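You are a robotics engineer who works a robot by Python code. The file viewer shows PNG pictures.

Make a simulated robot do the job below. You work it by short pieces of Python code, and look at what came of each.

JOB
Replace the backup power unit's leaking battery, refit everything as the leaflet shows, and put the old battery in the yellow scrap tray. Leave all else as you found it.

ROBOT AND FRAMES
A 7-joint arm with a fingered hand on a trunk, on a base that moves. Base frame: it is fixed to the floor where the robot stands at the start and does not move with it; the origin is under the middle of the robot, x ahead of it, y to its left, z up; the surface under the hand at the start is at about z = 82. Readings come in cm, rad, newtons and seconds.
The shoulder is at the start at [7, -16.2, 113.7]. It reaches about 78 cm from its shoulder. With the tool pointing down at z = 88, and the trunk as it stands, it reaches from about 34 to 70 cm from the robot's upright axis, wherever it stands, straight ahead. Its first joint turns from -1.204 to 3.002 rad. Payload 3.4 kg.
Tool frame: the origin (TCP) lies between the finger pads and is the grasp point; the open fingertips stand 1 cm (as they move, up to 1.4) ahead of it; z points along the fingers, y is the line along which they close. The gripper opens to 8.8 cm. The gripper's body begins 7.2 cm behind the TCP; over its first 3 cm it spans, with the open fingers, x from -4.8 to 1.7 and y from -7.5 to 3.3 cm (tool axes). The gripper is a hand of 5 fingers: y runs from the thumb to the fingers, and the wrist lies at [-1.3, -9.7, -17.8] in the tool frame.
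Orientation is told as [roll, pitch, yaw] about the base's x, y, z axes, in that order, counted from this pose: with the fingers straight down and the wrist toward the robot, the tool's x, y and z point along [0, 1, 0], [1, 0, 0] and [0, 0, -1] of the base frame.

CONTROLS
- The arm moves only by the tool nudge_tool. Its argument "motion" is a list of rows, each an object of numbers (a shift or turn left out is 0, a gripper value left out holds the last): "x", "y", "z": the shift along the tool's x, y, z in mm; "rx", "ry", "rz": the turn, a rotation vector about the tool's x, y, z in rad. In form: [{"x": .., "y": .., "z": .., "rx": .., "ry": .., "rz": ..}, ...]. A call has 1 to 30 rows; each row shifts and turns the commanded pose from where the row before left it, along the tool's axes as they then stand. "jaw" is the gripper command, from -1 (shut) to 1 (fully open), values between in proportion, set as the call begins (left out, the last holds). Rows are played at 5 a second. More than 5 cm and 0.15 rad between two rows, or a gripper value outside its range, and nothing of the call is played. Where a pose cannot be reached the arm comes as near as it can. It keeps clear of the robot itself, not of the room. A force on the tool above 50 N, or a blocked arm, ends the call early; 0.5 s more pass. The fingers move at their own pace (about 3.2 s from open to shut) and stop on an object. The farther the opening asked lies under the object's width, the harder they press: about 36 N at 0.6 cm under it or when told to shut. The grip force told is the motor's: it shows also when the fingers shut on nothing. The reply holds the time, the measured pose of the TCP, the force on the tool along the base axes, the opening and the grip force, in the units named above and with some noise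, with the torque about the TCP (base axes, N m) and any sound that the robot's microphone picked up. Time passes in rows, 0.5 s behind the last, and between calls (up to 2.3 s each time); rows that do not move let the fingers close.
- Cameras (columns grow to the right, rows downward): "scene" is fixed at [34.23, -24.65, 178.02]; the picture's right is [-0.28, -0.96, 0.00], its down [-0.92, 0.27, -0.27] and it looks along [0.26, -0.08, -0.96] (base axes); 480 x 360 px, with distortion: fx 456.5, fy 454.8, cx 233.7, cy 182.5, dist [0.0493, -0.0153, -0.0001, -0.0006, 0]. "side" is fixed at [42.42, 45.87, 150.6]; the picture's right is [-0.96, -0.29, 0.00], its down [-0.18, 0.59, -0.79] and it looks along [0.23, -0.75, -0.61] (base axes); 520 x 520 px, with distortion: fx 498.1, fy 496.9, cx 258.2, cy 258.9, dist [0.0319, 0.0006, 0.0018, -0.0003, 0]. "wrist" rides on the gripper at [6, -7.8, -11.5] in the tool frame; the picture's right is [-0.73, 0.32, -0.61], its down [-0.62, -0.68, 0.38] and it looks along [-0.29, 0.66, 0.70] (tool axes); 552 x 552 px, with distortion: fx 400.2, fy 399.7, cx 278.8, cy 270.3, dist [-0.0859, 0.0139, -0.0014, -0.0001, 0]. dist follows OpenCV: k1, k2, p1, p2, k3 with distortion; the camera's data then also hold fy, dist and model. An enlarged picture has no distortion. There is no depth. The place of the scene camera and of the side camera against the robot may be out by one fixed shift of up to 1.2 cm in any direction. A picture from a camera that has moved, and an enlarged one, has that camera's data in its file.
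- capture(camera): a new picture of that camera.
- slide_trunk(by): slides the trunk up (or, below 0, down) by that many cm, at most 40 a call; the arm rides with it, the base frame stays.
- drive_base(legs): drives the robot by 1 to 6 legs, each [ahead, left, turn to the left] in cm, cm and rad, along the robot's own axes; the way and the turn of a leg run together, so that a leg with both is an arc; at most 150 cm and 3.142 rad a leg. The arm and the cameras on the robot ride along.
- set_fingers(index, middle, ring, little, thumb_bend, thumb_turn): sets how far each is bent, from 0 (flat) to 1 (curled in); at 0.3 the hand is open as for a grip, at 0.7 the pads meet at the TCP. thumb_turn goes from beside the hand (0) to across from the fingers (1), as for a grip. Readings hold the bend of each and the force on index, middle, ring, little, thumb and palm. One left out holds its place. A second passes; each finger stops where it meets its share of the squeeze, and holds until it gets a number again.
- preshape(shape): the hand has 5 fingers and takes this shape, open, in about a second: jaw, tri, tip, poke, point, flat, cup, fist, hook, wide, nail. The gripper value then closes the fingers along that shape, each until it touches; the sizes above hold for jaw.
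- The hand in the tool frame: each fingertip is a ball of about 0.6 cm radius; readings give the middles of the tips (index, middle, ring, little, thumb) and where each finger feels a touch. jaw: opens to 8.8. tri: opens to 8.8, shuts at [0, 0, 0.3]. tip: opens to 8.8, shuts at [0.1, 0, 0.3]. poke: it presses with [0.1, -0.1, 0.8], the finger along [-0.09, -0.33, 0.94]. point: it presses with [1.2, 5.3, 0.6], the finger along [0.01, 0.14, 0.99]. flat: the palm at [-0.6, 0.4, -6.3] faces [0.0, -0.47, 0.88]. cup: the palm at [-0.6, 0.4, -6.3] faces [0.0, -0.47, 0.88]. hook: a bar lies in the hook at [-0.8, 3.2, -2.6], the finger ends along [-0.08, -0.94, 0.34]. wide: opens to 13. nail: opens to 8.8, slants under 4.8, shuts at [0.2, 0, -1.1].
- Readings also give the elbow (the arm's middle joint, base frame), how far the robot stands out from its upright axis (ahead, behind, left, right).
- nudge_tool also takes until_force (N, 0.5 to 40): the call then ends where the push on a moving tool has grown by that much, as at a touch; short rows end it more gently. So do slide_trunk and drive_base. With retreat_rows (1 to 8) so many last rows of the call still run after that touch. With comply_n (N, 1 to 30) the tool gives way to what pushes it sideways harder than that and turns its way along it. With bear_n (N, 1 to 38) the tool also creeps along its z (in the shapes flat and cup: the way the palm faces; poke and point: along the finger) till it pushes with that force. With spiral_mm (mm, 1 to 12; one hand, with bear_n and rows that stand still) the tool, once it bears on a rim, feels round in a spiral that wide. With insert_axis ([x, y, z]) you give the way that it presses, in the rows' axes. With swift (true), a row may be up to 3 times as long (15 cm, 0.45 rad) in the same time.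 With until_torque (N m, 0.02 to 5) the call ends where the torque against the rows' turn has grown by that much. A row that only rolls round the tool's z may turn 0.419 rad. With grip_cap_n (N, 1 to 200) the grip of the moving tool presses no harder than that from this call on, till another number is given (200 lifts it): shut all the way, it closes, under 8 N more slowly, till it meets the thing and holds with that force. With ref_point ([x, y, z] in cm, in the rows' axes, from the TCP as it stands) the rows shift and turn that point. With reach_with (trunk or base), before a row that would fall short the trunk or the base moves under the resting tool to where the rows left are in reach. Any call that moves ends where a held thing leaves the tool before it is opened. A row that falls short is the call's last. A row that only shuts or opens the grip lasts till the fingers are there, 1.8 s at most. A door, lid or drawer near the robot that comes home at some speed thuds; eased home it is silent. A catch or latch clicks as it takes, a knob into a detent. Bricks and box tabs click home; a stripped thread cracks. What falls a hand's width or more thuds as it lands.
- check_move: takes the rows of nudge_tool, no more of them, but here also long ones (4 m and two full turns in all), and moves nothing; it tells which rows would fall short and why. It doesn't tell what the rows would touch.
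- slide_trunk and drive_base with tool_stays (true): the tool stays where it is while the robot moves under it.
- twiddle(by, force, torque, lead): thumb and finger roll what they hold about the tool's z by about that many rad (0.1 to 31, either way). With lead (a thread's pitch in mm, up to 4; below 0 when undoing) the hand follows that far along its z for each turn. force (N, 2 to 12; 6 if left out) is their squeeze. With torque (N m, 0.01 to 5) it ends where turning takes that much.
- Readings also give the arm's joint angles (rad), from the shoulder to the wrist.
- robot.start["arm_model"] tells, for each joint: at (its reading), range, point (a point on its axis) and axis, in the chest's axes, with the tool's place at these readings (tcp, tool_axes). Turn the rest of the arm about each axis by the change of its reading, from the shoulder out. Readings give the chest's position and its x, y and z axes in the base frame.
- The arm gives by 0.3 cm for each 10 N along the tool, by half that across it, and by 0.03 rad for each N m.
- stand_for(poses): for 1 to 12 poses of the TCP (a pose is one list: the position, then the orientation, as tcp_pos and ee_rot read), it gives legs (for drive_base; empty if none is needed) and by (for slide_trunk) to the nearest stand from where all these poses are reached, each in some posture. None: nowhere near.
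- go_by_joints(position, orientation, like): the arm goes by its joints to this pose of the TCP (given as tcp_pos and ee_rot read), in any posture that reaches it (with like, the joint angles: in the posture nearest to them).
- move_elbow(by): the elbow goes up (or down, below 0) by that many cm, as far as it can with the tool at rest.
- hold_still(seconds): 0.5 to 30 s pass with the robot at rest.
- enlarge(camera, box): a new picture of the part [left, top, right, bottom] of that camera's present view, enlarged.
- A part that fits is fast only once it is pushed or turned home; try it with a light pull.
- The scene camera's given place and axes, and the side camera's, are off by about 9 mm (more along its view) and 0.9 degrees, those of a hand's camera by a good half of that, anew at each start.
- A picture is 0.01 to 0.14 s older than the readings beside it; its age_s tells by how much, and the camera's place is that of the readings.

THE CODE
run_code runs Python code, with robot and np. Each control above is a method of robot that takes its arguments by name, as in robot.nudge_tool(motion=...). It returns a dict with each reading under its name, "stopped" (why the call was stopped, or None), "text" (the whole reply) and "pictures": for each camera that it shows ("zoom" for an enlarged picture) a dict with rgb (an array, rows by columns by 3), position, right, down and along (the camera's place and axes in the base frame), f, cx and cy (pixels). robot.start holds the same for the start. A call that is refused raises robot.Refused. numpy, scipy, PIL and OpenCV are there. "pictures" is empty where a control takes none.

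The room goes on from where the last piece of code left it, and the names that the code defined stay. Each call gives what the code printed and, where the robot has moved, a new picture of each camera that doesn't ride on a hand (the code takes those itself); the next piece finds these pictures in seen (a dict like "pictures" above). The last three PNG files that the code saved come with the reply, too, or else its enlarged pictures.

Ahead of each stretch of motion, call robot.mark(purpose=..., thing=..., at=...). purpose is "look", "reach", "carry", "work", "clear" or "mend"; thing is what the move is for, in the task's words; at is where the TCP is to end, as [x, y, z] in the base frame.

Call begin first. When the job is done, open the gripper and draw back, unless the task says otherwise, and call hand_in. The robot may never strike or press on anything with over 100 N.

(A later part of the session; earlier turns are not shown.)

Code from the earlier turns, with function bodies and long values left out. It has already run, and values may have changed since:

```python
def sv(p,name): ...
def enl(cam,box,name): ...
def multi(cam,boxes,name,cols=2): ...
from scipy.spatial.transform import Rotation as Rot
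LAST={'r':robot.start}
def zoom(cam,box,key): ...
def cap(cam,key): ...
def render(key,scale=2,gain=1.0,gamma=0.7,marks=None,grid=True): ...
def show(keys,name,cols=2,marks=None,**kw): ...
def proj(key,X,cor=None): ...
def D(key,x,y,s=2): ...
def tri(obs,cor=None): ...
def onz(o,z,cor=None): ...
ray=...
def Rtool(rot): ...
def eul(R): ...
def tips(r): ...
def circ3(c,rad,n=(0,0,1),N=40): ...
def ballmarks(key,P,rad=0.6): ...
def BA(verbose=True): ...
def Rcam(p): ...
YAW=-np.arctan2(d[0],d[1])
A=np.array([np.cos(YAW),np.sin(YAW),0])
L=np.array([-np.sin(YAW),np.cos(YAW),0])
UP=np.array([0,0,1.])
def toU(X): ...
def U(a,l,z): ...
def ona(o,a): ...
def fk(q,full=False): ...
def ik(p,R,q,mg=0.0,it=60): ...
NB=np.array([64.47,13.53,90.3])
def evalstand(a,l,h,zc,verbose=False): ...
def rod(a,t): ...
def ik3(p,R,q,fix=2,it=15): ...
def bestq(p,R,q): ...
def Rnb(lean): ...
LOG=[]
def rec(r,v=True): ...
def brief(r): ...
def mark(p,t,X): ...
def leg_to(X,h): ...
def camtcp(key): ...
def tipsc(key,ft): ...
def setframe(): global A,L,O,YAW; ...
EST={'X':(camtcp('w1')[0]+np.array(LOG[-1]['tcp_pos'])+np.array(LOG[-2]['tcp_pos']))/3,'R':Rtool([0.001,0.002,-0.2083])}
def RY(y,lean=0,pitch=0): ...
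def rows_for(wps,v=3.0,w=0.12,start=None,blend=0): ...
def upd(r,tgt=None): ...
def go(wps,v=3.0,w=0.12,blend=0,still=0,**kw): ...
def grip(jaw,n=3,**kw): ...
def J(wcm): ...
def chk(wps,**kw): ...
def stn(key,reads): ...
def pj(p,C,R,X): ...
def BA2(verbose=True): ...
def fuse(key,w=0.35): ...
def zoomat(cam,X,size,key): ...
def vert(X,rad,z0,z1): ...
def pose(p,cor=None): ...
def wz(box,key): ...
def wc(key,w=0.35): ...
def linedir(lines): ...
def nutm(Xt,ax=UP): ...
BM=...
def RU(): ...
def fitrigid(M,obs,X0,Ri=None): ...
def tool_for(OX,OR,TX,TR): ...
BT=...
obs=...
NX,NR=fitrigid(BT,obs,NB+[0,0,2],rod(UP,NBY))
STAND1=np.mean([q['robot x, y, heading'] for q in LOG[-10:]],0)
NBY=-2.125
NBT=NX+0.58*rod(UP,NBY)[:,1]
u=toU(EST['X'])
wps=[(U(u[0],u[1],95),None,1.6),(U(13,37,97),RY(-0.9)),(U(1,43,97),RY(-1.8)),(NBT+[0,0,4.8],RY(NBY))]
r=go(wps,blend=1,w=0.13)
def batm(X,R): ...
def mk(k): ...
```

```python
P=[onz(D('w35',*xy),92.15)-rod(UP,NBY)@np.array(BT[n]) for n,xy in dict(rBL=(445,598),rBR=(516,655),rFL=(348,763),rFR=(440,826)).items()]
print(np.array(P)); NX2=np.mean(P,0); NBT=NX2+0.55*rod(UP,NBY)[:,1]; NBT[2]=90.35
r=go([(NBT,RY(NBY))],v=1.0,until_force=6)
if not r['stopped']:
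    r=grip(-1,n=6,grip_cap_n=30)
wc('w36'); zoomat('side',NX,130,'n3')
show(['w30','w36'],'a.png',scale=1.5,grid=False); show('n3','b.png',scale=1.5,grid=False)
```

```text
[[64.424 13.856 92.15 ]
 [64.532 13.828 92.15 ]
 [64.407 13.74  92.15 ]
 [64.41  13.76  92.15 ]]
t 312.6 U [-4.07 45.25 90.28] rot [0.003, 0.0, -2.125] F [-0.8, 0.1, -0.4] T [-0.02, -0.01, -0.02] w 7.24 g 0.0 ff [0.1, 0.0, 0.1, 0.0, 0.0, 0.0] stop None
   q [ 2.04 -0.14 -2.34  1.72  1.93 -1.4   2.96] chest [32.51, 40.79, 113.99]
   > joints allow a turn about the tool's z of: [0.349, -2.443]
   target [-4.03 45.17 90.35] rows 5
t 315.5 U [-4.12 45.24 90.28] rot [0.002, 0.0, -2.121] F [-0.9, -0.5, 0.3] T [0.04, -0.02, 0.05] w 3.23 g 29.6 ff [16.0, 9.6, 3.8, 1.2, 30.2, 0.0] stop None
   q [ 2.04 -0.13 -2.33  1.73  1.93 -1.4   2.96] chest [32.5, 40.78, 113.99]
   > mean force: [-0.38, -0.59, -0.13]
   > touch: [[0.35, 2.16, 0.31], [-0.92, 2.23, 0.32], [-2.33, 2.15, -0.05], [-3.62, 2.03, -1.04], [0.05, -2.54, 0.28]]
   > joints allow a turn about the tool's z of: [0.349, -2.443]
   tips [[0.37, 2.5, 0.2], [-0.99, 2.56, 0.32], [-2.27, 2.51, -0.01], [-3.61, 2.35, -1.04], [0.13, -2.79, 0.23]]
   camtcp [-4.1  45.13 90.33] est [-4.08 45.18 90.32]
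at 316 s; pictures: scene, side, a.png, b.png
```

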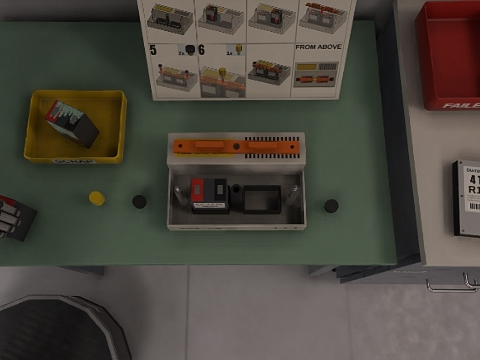

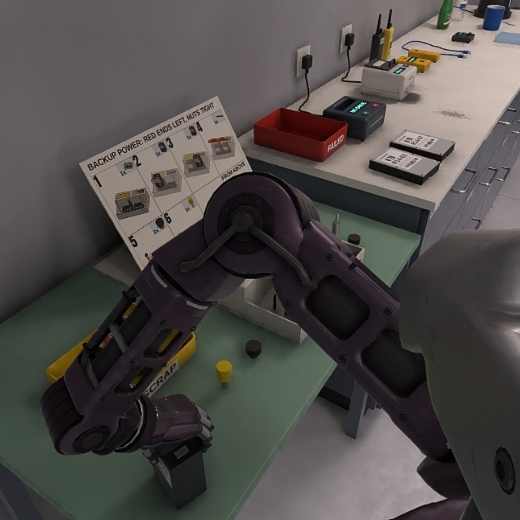

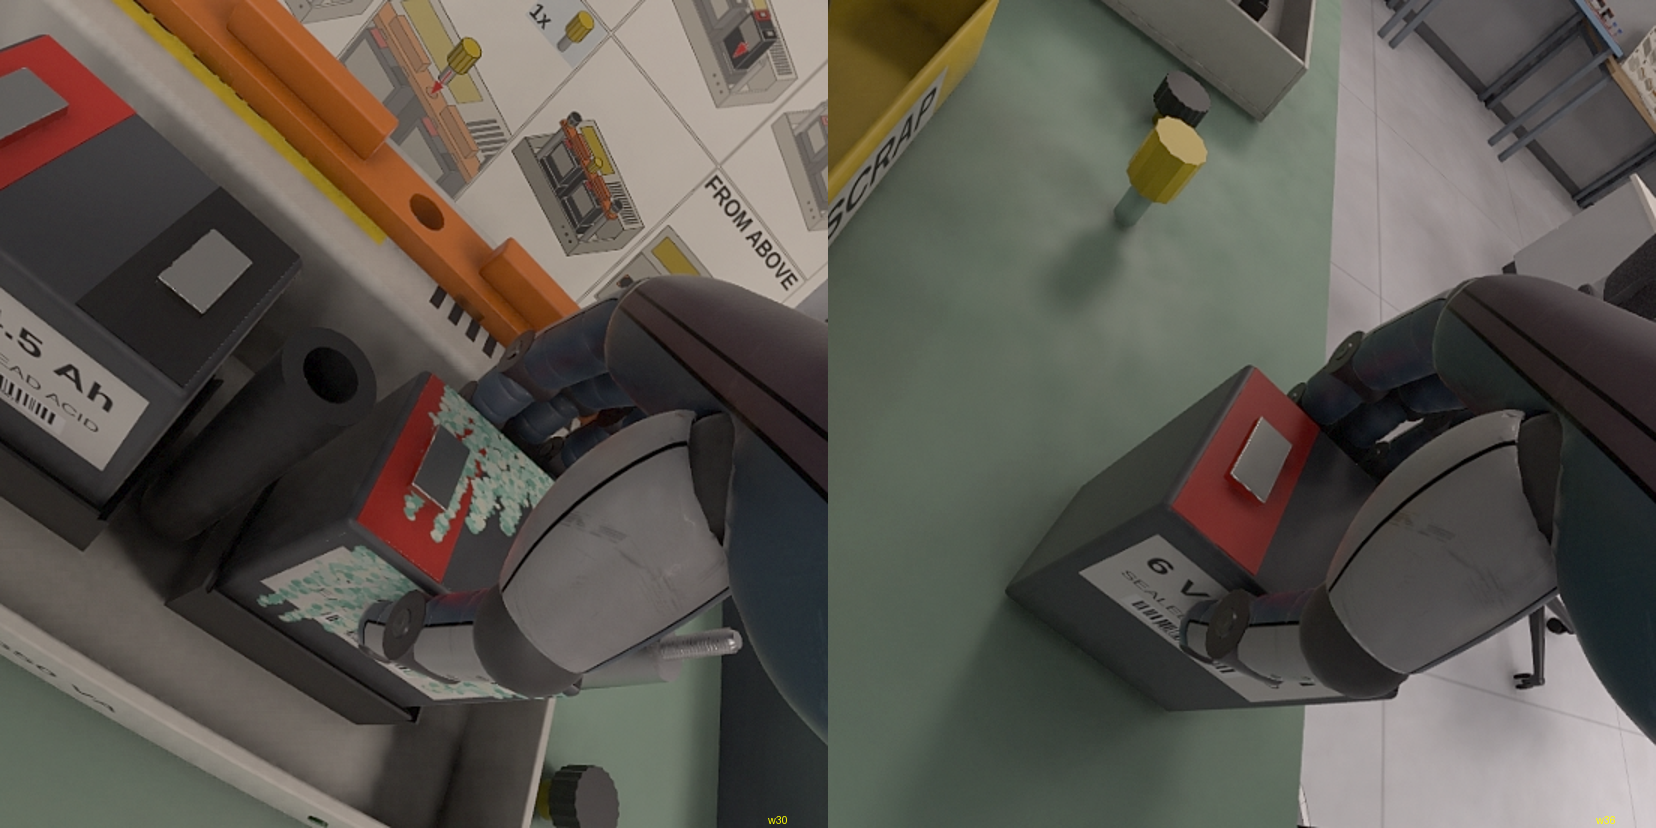

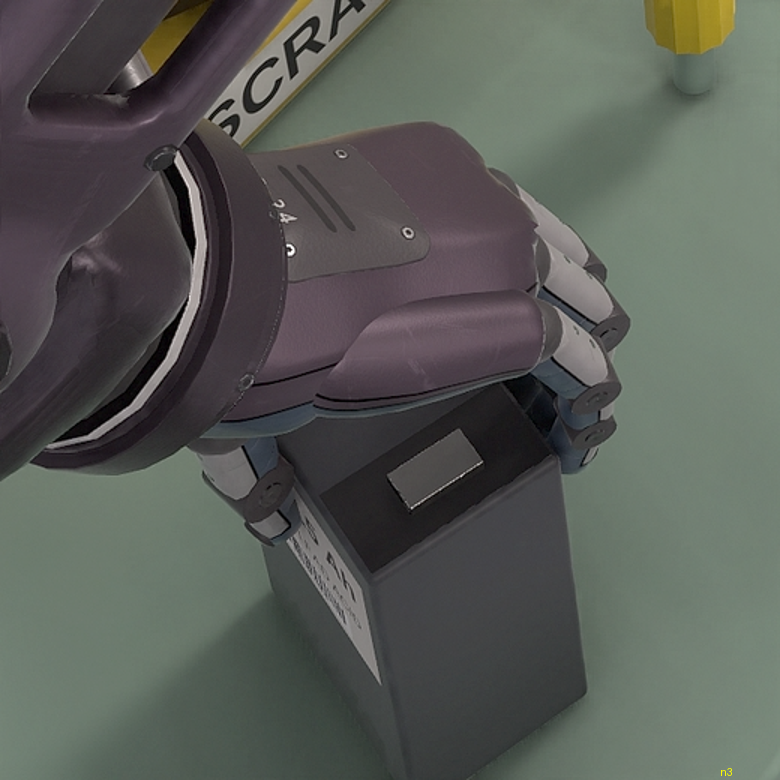

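```python
mark('carry','new battery',U(0,-4.8,91.1))
wps=[(EST['X']+[0,0,3],None,1.0),(U(-4.5,42,98.5),RY(-1.8)),(U(-5.5,33,104),RY(-1.3)),(U(-6.5,19.2,106),RY(-0.755))]
chk(wps,blend=1)
r=go(wps,blend=1)
if not r['stopped'] and r['force'][2]<-5 and abs(r['tcp_pos'][2]-106)<0.6:
    lg=leg_to(STAND1,STAND1[2]); lg[0]*=0.98; lg[1]*=0.98; print(lg)
    r=rec(robot.drive_base(legs=[lg])); upd(r); print(r['robot x, y, heading'],toU(np.r_[r['robot x, y, heading'][:2],0]))
wc('w37',0.5); zoom('side',[260,150,400,290],'n4')
show('w37','a.png',grid=False); show('n4','b.png',grid=False)
```

```text
every row is in reach
fingertips at the last pose, as now bent (base frame): [[57.4, -12.2, 105.6], [56.5, -13.2, 105.6], [55.6, -14.2, 105.9], [54.6, -15.1, 106.9], [53.4, -8.7, 105.6]]
t 319.9 U [ -6.62  19.04 105.85] rot [0.002, -0.003, -0.757] F [1.2, 0.4, -8.0] T [0.01, -0.08, -0.02] w 3.16 g 30.3 ff [15.1, 8.5, 4.7, 1.8, 30.1, 0.0] stop None
   q [ 2.35  1.1  -2.2   1.99  1.37 -1.12  1.  ] chest [32.32, 40.5, 113.88]
   > touch: [[0.5, 2.25, 0.3], [-0.92, 2.03, 0.33], [-2.37, 2.1, 0.11], [-3.59, 2.08, -0.96], [-0.09, -2.55, 0.33]]
   > joints allow a turn about the tool's z of: [1.047, -1.571]
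   target [ -6.5  19.2 106. ] rows 16
[-2.3200257942244127, -45.723234189501525, 0.47700000000000004]
t 323.6 U [ -0.07  -3.48 105.75] rot [0.001, -0.001, -0.277] F [1.4, 0.9, -8.0] T [0.01, 0.02, 0.02] w 3.16 g 30.1 ff [15.7, 8.2, 4.2, 2.1, 30.3, 0.0] stop None
   q [ 2.35  1.09 -2.2   1.99  1.37 -1.12  1.  ] chest [11.22, 0.66, 113.92]
   > touch: [[0.5, 2.26, 0.26], [-0.9, 2.14, 0.3], [-2.22, 2.04, -0.02], [-3.6, 1.89, -1.0], [0.1, -2.51, 0.29]]
[11.07, 0.8, -0.201] [-52.262  18.08    0.   ]
   camtcp [ -0.15  -3.5  105.78] est [ -0.11  -3.49 105.76]
at 324 s; pictures: scene, side, a.png, b.png
```

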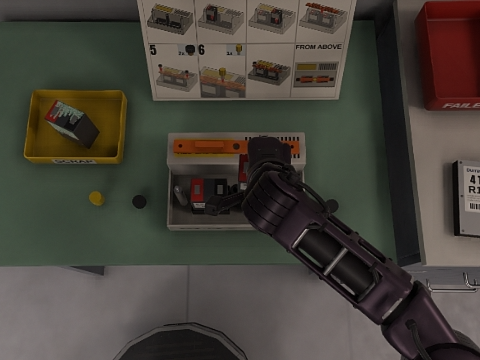

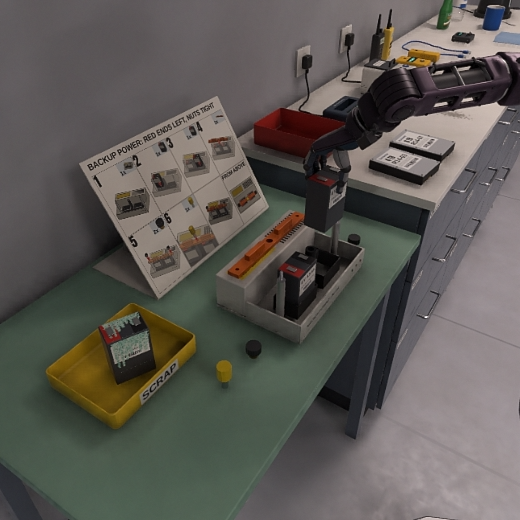

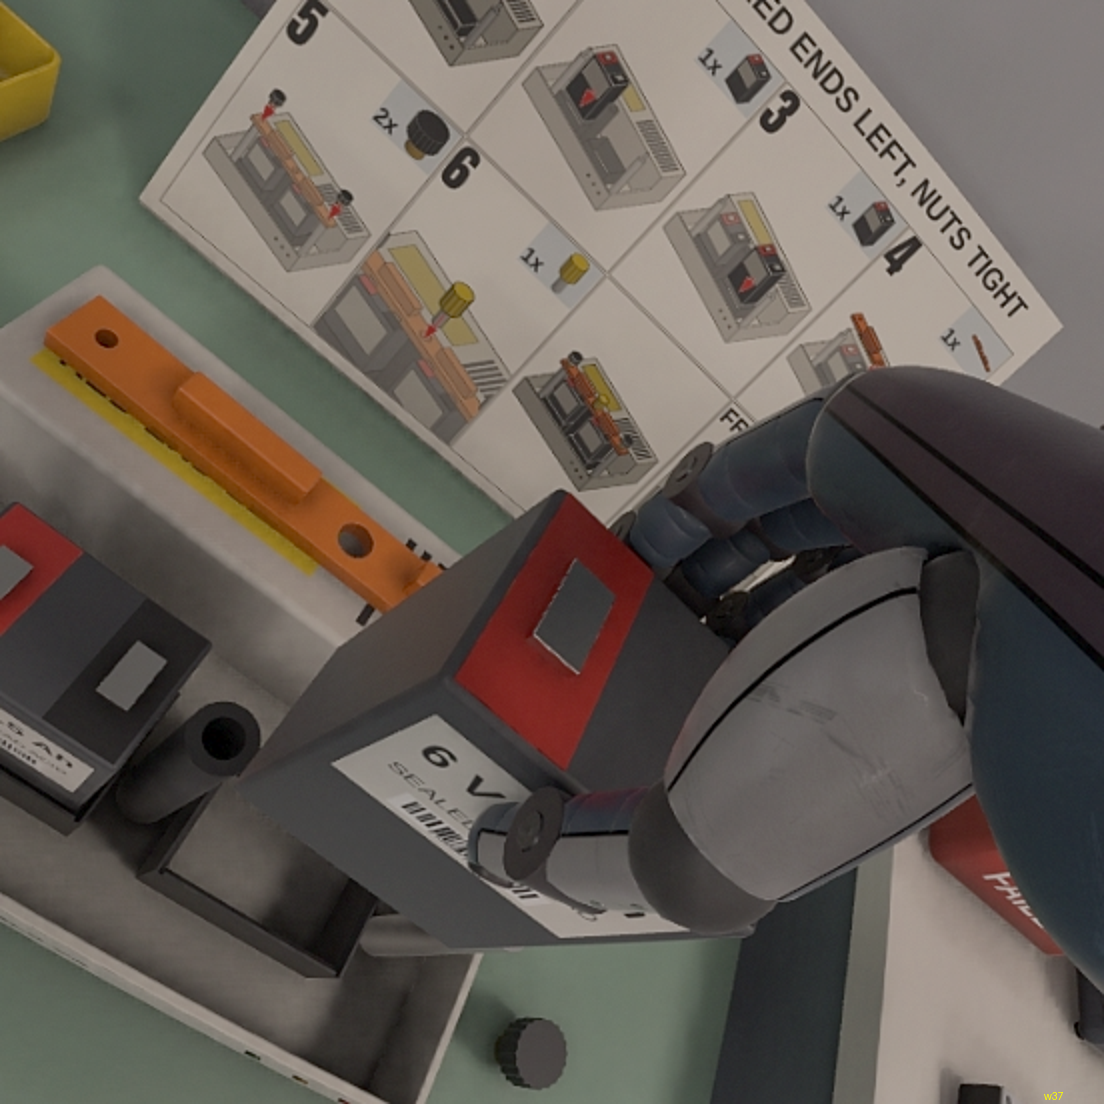

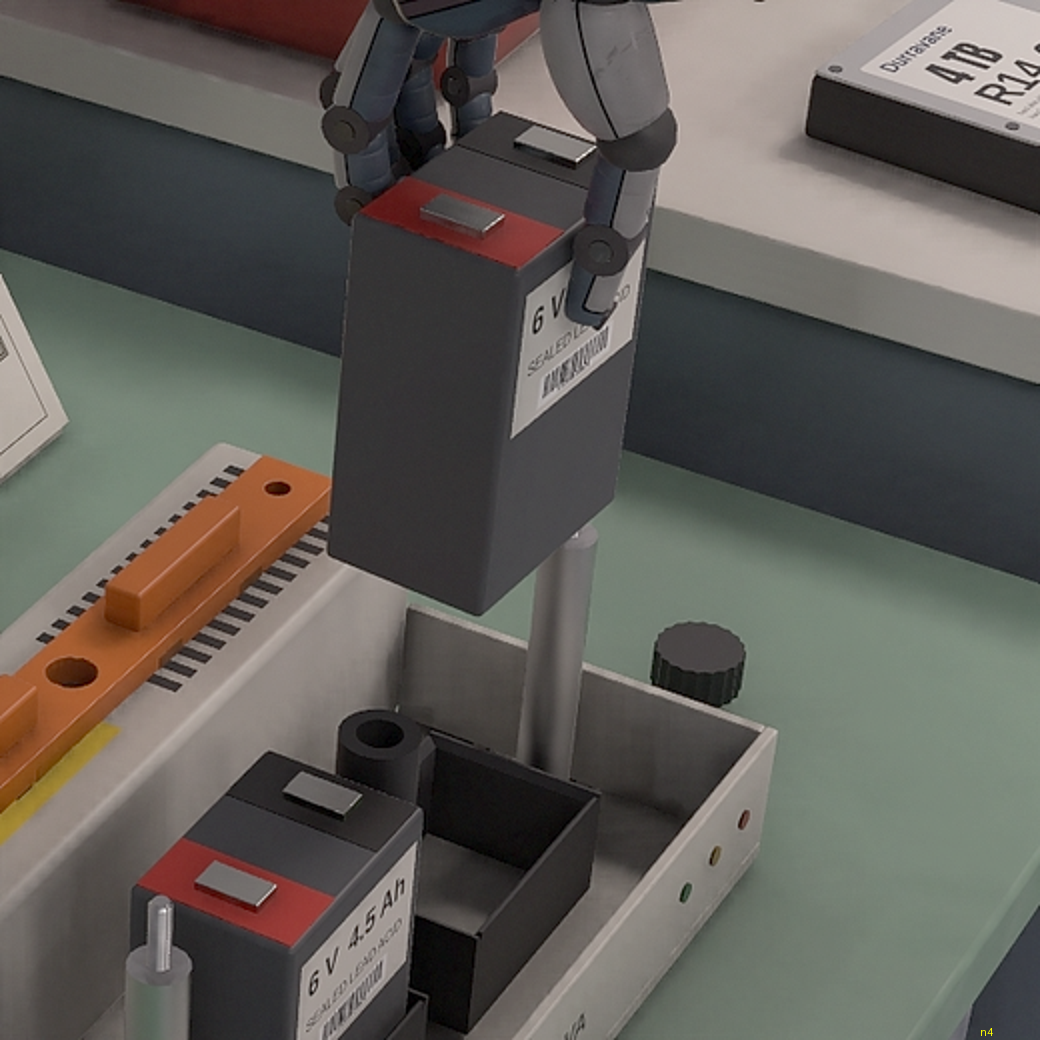

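```python
def onplane(o,X0,n):
    C,d=ray(*o); return C+d*((X0-C)@n)/(d@n)
Rn=rod(UP,NBY)
for n,o,X0 in [('TL',D('w35',336,790),NX2),('BL',D('w35',267,819),NX2),('TL',D('n2',305,519),NX),('BL',D('n2',339,659),NX),('TR',D('n2',503,783),NX),('BR',D('n2',530,905),NX)]:
    print(n,Rn.T@(onplane(o,X0-2.33*Rn[:,0],Rn[:,0])-X0))
for n,ob in [('TL',[D('w0',494,644),D('si1',588,527),D('w4',24,657)]),('BL',[D('w0',430,678),D('si1',581,627),D('w4',7,704)]),('TR',[D('w0',611,787),D('si1',688,410),D('w4',251,810)]),('BR',[D('w0',537,809),D('si1',680,510),D('w4',204,832)])]:
    X,e=tri(ob); print(n,toU(X)-[0,5.27,92.99],e)
BT.update(lTL=(-2.34,2.98,-0.58),lBL=(-2.34,2.98,-4.55),lTR=(-2.34,-2.98,-0.58),lBR=(-2.34,-2.98,-4.55),bFL=(-2.28,3.43,-10.05),bBL=(2.28,3.43,-10.05),bFR=(-2.28,-3.43,-10.05))
obs=[(n,D('w37',*xy)) for n,xy in dict(rBL=(569,497),rFL=(455,677),rFR=(565,769),rBR=(654,575),lTL=(435,715),lBL=(332,766),lBR=(560,937),bFL=(233,783),bFR=(450,948)).items()]+[(n,D('n4',*xy)) for n,xy in dict(rBL=(360,213),rFL=(517,267),rFR=(563,231),rBR=(408,178),lTL=(527,294),lBL=(511,438),lBR=(633,339),bFL=(479,615),bBL=(329,552),bFR=(613,498)).items()]
CX,CR=fitrigid(BT,obs,EST['X']+[0,0,2])
# the old battery in its seat, measured the same way
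obs0=[(n,D('w29',x-828,y,1.5)) for n,(x,y) in dict(rBL=(1260,375),rFL=(1187,518),rFR=(1270,580),lBL=(1091,580)).items()]+[(n,D('o0',*xy)) for n,xy in dict(rBL=(279,522),rFL=(577,625),rFR=(649,543),lBL=(567,907)).items()]
fitrigid(BT,obs0,U(0,-5.27,93))
print('pocket',[toU(onz(D('p1',x-780,y,1.5),86.6)) for x,y in [(947,181),(1281,180),(1287,410),(946,412)]],toU(tri([D('p1',1287-780,410,1.5),D('p0',566,301,1.5)])[0]))
```

```text
TL [-2.33   3.047 -1.003]
BL [-2.33   3.026 -5.09 ]
TL [-2.33   3.048 -0.969]
BL [-2.33   3.002 -5.142]
TR [-2.33  -2.768 -1.346]
BR [-2.33  -2.888 -4.943]
TL [-2.309  2.941 -1.091] [0.053 0.037 0.073]
BL [-2.386  2.954 -4.909] [0.135 0.085 0.056]
TR [-2.334 -3.042 -0.952] [0.11  0.082 0.032]
BR [-2.431 -3.021 -4.781] [0.196 0.144 0.061]
fit [ -0.42  -3.93 107.45] rot [-0.001 -0.02  -0.08 ] res [0.08 0.12 0.13 0.04 0.12 0.16 0.11 0.09 0.02 0.03 0.11 0.12 0.05 0.14 0.19 0.2  0.18 0.15 0.15]
fit [ 0.1  -5.55 92.58] rot [ 0.059  0.035 -0.008] res [0.07 0.05 0.07 0.06 0.01 0.05 0.07 0.15]
pocket [array([ 2.617, -1.391, 86.6  ]), array([ 2.625, -9.1  , 86.6  ]), array([-2.791, -9.094, 86.6  ]), array([-2.828, -1.345, 86.6  ])] [-2.739 -9.11  86.407]
at 324 s; pictures: none, as the robot has not moved
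```

```python
BT.update(lTL=(-2.34,2.99,-1.02),lBL=(-2.34,2.99,-5.0),lTR=(-2.34,-2.99,-1.02),lBR=(-2.34,-2.99,-5.0))
CX,CR=fitrigid(BT,obs,EST['X']+[0,0,2])
SX,SR=fitrigid(BT,obs0,U(0,-5.27,93))
print('bottom centre',toU(CX+CR@[0,0,-10.05]))
```

```text
fit [ -0.36  -3.96 107.54] rot [ 0.002 -0.011 -0.069] res [0.13 0.02 0.02 0.06 0.02 0.04 0.04 0.14 0.07 0.11 0.04 0.08 0.11 0.12 0.08 0.07 0.08 0.1  0.06]
fit [ 0.1  -5.52 92.81] rot [ 0.004  0.008 -0.005] res [0.05 0.02 0.02 0.05 0.06 0.04 0.02 0.06]
bottom centre [-0.246 -3.947 97.494]
at 324 s; pictures: none, as the robot has not moved
```

```python
Xa,Ra=tool_for(CX,CR,U(0.03,-5.35,97.4),RU())
r=go([(Xa+[0,0,7.5],Ra,1.2),(Xa,Ra,1.2)],w=0.04,until_force=8)
wc('w38'); wz([90,290,290,490],'w38z'); zoom('side',[290,220,360,290],'n5'); zoom('scene',[225,165,305,225],'n6'); zoom('side',[260,170,380,290],'n7')
def mk(k): return [proj(k,q) for q in batm(U(0,-5.26,97.45),RU())]
show(['w38z','n5','n6','n7'],'a.png',scale=1.5,grid=False,gamma=0.55,marks=mk)
```

```text
t 328.3 U [ 0.26 -4.77 95.44] rot [0.001, 0.005, -0.211] F [-1.4, -0.2, -8.0] T [0.05, -0.04, -0.01] w 3.15 g 29.6 ff [15.1, 9.5, 4.4, 1.6, 30.6, 0.1] stop None
   q [ 2.01  1.18 -2.14  2.    1.12 -0.95  1.  ] chest [11.23, 0.63, 113.97]
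   > touch: [[0.37, 2.23, 0.3], [-0.99, 2.14, 0.28], [-2.31, 2.12, 0.12], [-3.62, 2.09, -1.09], [-0.16, -2.52, 0.32]]
   > joints allow a turn about the tool's z of: [1.396, -1.745]
   target [ 0.22 -4.87 95.62] rows 10
   camtcp [ 0.33 -5.01 95.47] est [ 0.27 -4.9  95.53]
at 328 s; pictures: scene, side, a.png
```

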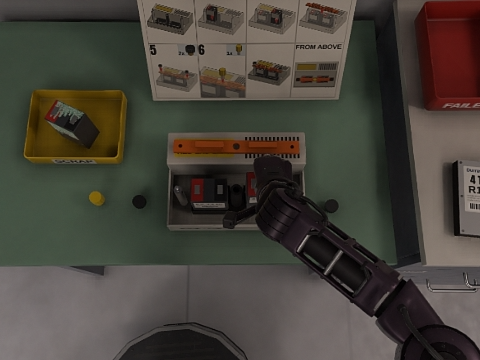

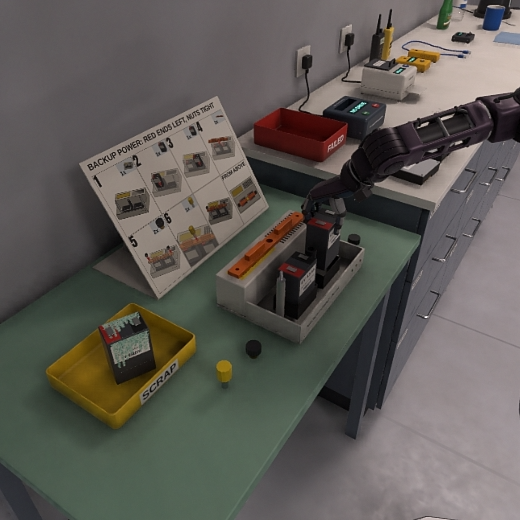

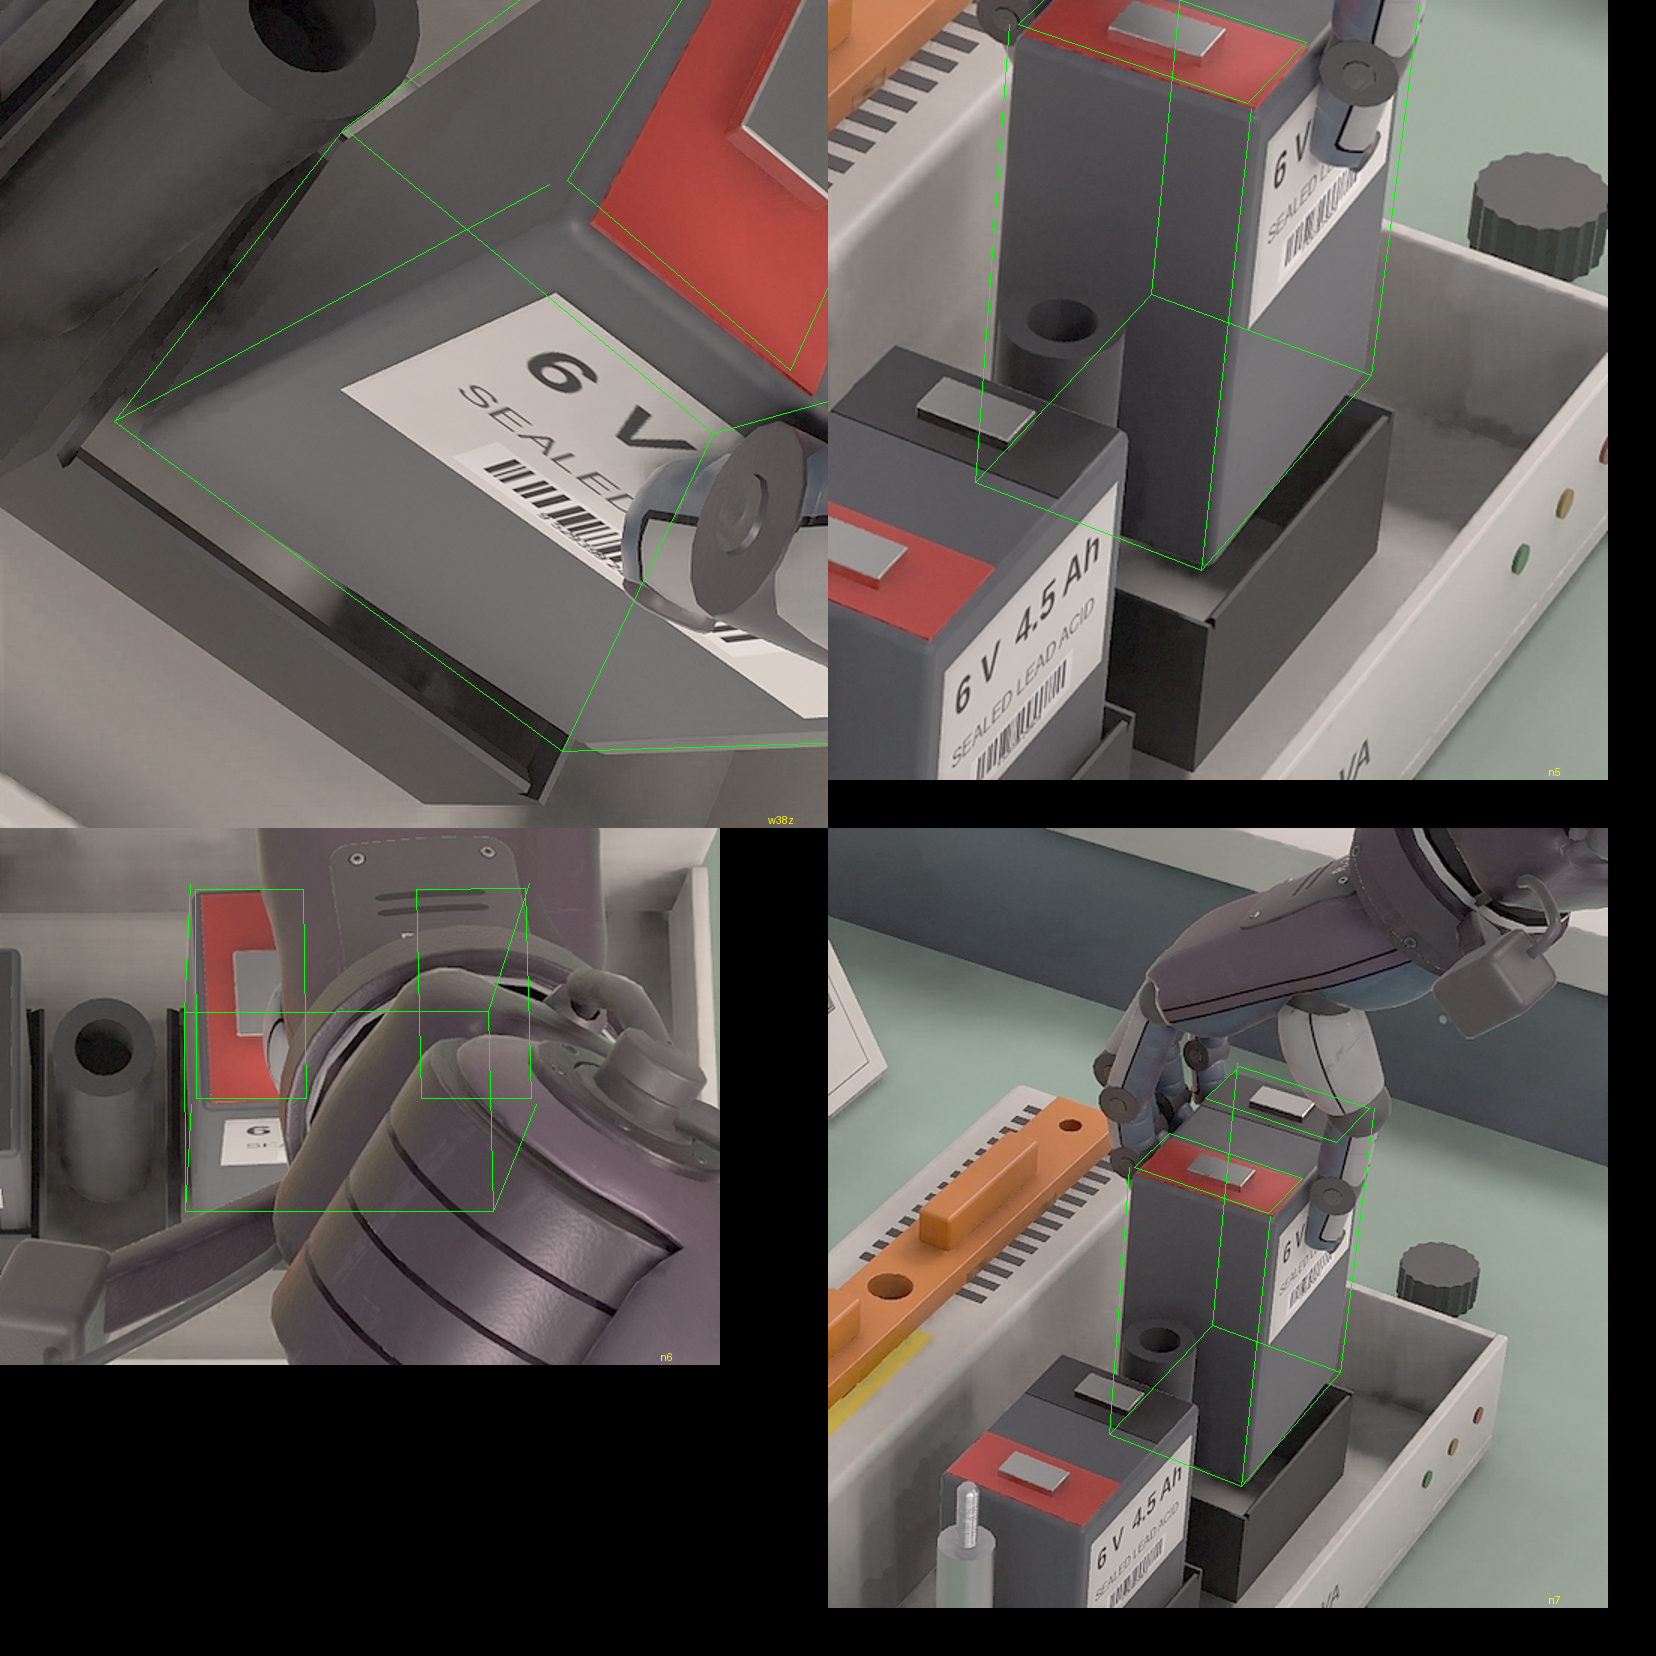

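```python
s=1.5
obs=[(n,D('w38z',*xy,s)) for n,xy in dict(rFL=(591,222),rFR=(812,396),lTL=(557,292),lBL=(341,390),lBR=(806,718),bFL=(143,435),bFR=(603,753)).items()]\
+[(n,D('n5',x-828,y,s)) for n,(x,y) in dict(rBL=(1022,35),rFL=(1260,110),lTL=(1270,141),lBL=(1249,329),bFL=(1206,572),bFR=(1367,380)).items()]\
+[(n,D('n6',x,y-828,s)) for n,(x,y) in dict(rBL=(201,895),rFL=(207,1104),lTL=(224,1121),lBL=(220,1165)).items()]
CX,CR=fitrigid(BT,obs,EST['X']+[0,0,2]); print('bottom centre',toU(CX+CR@[0,0,-10.05]))
Xa,Ra=tool_for(CX,CR,U(-0.02,-5.27,toU(CX)[2]-0.4),RU()); print(toU(Xa),eul(Ra))
r=go([(Xa,Ra,0.2),(Xa-[0,0,3.4],Ra,0.34),(Xa-[0,0,4.6],Ra,0.15)],w=0.02,until_force=12)
wc('w39'); zoom('side',[270,200,370,300],'n8'); zoom('scene',[225,165,305,225],'n9')
def mk(k): return [proj(k,q) for q in batm(U(0,-5.26,92.99),RU())[:2]]
show(['w39','n8','n9'],'a.png',scale=1.5,grid=False,gamma=0.55,marks=mk)
```

```text
fit [ 0.07 -5.47 97.28] rot [-0.006 -0.002  0.032] res [0.08 0.06 0.1  0.03 0.1  0.09 0.26 0.09 0.09 0.1  0.04 0.15 0.24 0.02 0.07 0.1  0.13]
bottom centre [ 0.085 -5.53  87.232]
[ 0.198 -4.698 95.133] [ 0.007  0.008 -0.242]
t 332.7 U [ 0.09 -4.78 91.14] rot [0.006, 0.0, -0.235] F [1.1, -2.9, 2.3] T [0.0, 0.03, 0.02] w 3.19 g 30.0 ff [15.8, 9.6, 4.5, 3.1, 30.3, 0.0] stop None
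   q [ 1.86  1.18 -2.1   2.    0.96 -0.91  1.12] chest [11.16, 0.73, 113.81]
   > touch: [[0.45, 2.21, 0.28], [-1.01, 2.09, 0.38], [-2.3, 2.12, -0.06], [-3.66, 1.98, -1.02], [0.0, -2.45, 0.28]]
   > joints allow a turn about the tool's z of: [1.571, -1.92]
   target [ 0.2  -4.7  90.53] rows 21
   camtcp [ 0.13 -4.74 91.23] est [ 0.1  -4.77 91.17]
at 333 s; pictures: scene, side, a.png
```

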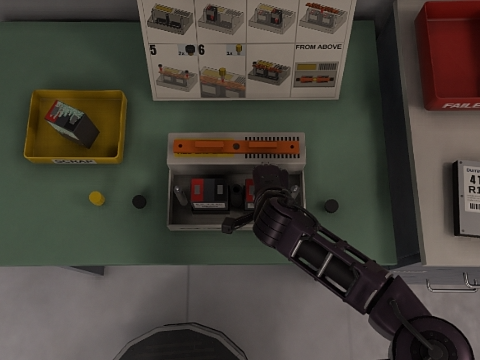

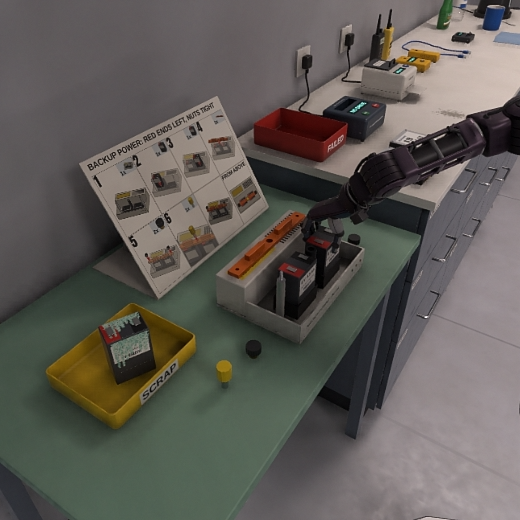

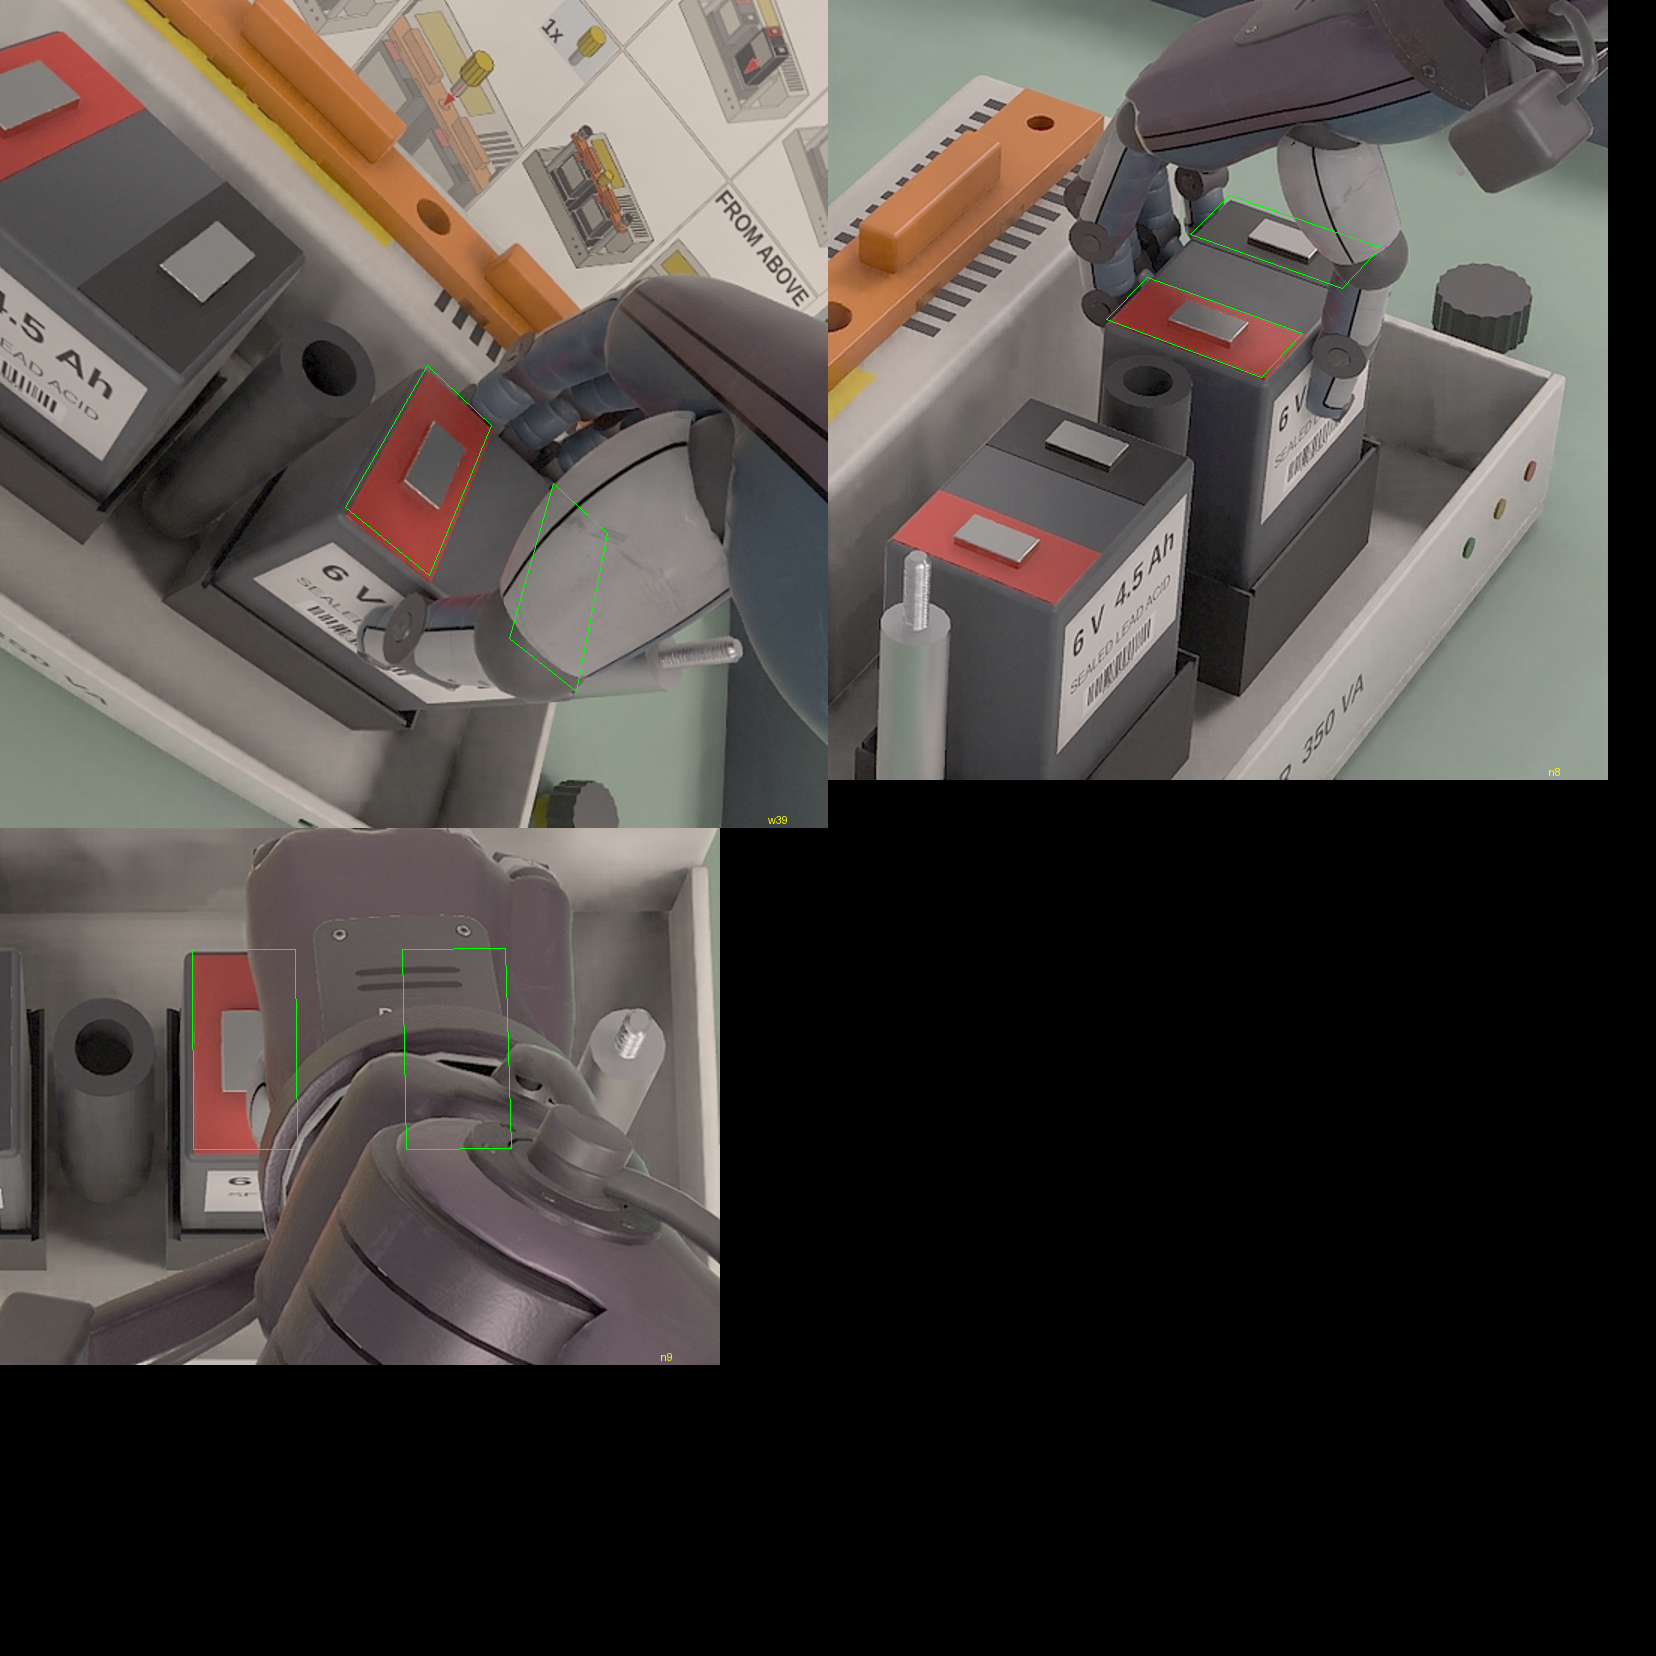

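```python
obs=[('hL',D('b11',153,148)),('hC',D('b11',472,150)),('hR',D('b11',792,153)),('BLt',D('b11',117,114)),('BRt',D('b11',830,118)),('hC',D('o1',82,610)),('hR',D('o1',323,396)),('hL',D('w37',106,338)),('hC',D('w37',355,541)),('hL',D('w28',97,71,1.5)),('hC',D('w28',339,287,1.5))]
PBX,PBR=fitrigid(BM,obs,U(9.4,0,91.4)); pbyaw=Rot.from_matrix(PBR).as_euler('xyz')[2]
mark('clear','new battery',U(0,-4.8,96))
r=rec(robot.nudge_tool(motion=[{'x':0}]*3,jaw=J(6.4))); upd(r); wc('w40',0.5)
XG=PBX+rod(UP,pbyaw)@[0.05,5.25,1.12]
mark('reach','orange clamp bar',XG)
u=toU(EST['X'])
r=go([(U(u[0],u[1],95.8),RY(YAW),1.6)])
r=go([(U(3,-1.5,97.5),RY(YAW)),(XG+[0,0,4.3]-1.2*A-1.2*L,RY(pbyaw)),(XG+[0,0,2.4],RY(pbyaw)),(XG+[0,0,0.1],RY(pbyaw),0.8)],v=2.6,blend=1,jaw=J(3.2)); print(r['fingertips'])
wc('w41'); wz([170,230,410,470],'w41z'); zoomat('side',XG,60,'g0'); zoom('scene',[155,120,320,245],'g1')
def barm(X,R):
    P=lambda *p:np.array([X+R@np.array(q) for q in p])
    return [P(BM['FLt'],BM['BLt'],BM['BRt'],BM['FRt'],BM['FLt'])]+[circ3(X+R@np.array(BM[h]),rr,R[:,2]) for h,rr in (('hL',.39),('hR',.39),('hC',.72))]
def mk(k): return ballmarks(k,(EST['X']+np.array(LAST['r']['fingertips'])@EST['R'].T))+[proj(k,q) for q in barm(PBX,rod(UP,pbyaw))[1:]]
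show(['w41z','g0'],'a.png',scale=1.5,grid=False,marks=mk); show('g1','b.png',grid=False)
```

```text
fit [ 9.43  0.07 91.43] rot [ 0.    -0.014 -0.011] res [0.01 0.01 0.02 0.05 0.05 0.02 0.02 0.01 0.04 0.02 0.02]
t 335.9 U [ 0.13 -4.77 91.19] rot [0.006, 0.01, -0.238] F [0.6, 0.3, 0.4] T [0.0, 0.0, -0.03] w 6.4 g 0.1 ff [0.1, 0.1, 0.0, 0.1, 0.0, 0.0] stop None
   q [ 1.86  1.17 -2.1   1.99  0.98 -0.91  1.1 ] chest [11.15, 0.77, 113.79]
   > mean force: [0.07, 0.1, -0.84]
   > joints allow a turn about the tool's z of: [1.571, -1.92]
   camtcp [ 0.2  -4.66 91.3 ] est [ 0.16 -4.71 91.25]
t 337.1 U [ 0.05 -4.62 95.23] rot [0.003, 0.002, -0.286] F [0.6, -0.2, 0.6] T [0.02, 0.02, 0.02] w 6.4 g 0.1 ff [0.1, 0.0, 0.1, 0.1, 0.1, 0.0] stop None
   q [ 1.94  1.18 -2.05  2.02  1.06 -1.03  1.1 ] chest [11.15, 0.76, 113.79]
   > joints allow a turn about the tool's z of: [1.396, -1.92]
   target [ 0.16 -4.71 95.8 ] rows 3
t 339.1 U [ 9.43  5.4  92.59] rot [-0.004, 0.0, -0.285] F [-0.7, -0.3, -0.5] T [0.0, 0.03, 0.02] w 3.26 g 0.1 ff [0.1, 0.0, 0.0, 0.0, 0.0, 0.0] stop None
   q [ 1.78  0.72 -2.01  1.61  1.09 -0.95  1.21] chest [11.37, 0.72, 113.82]
   > joints allow a turn about the tool's z of: [1.396, -1.571]
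   target [ 9.54  5.32 92.65] rows 9
[[0.53, 2.18, 0.33], [-0.83, 2.19, 0.26], [-2.33, 2.29, 0.06], [-3.51, 2.37, -1.02], [0.06, -2.32, 0.24]]
   camtcp [ 9.37  5.26 92.67] est [ 9.46  5.31 92.64]
at 339 s; pictures: scene, side, a.png, b.png
```

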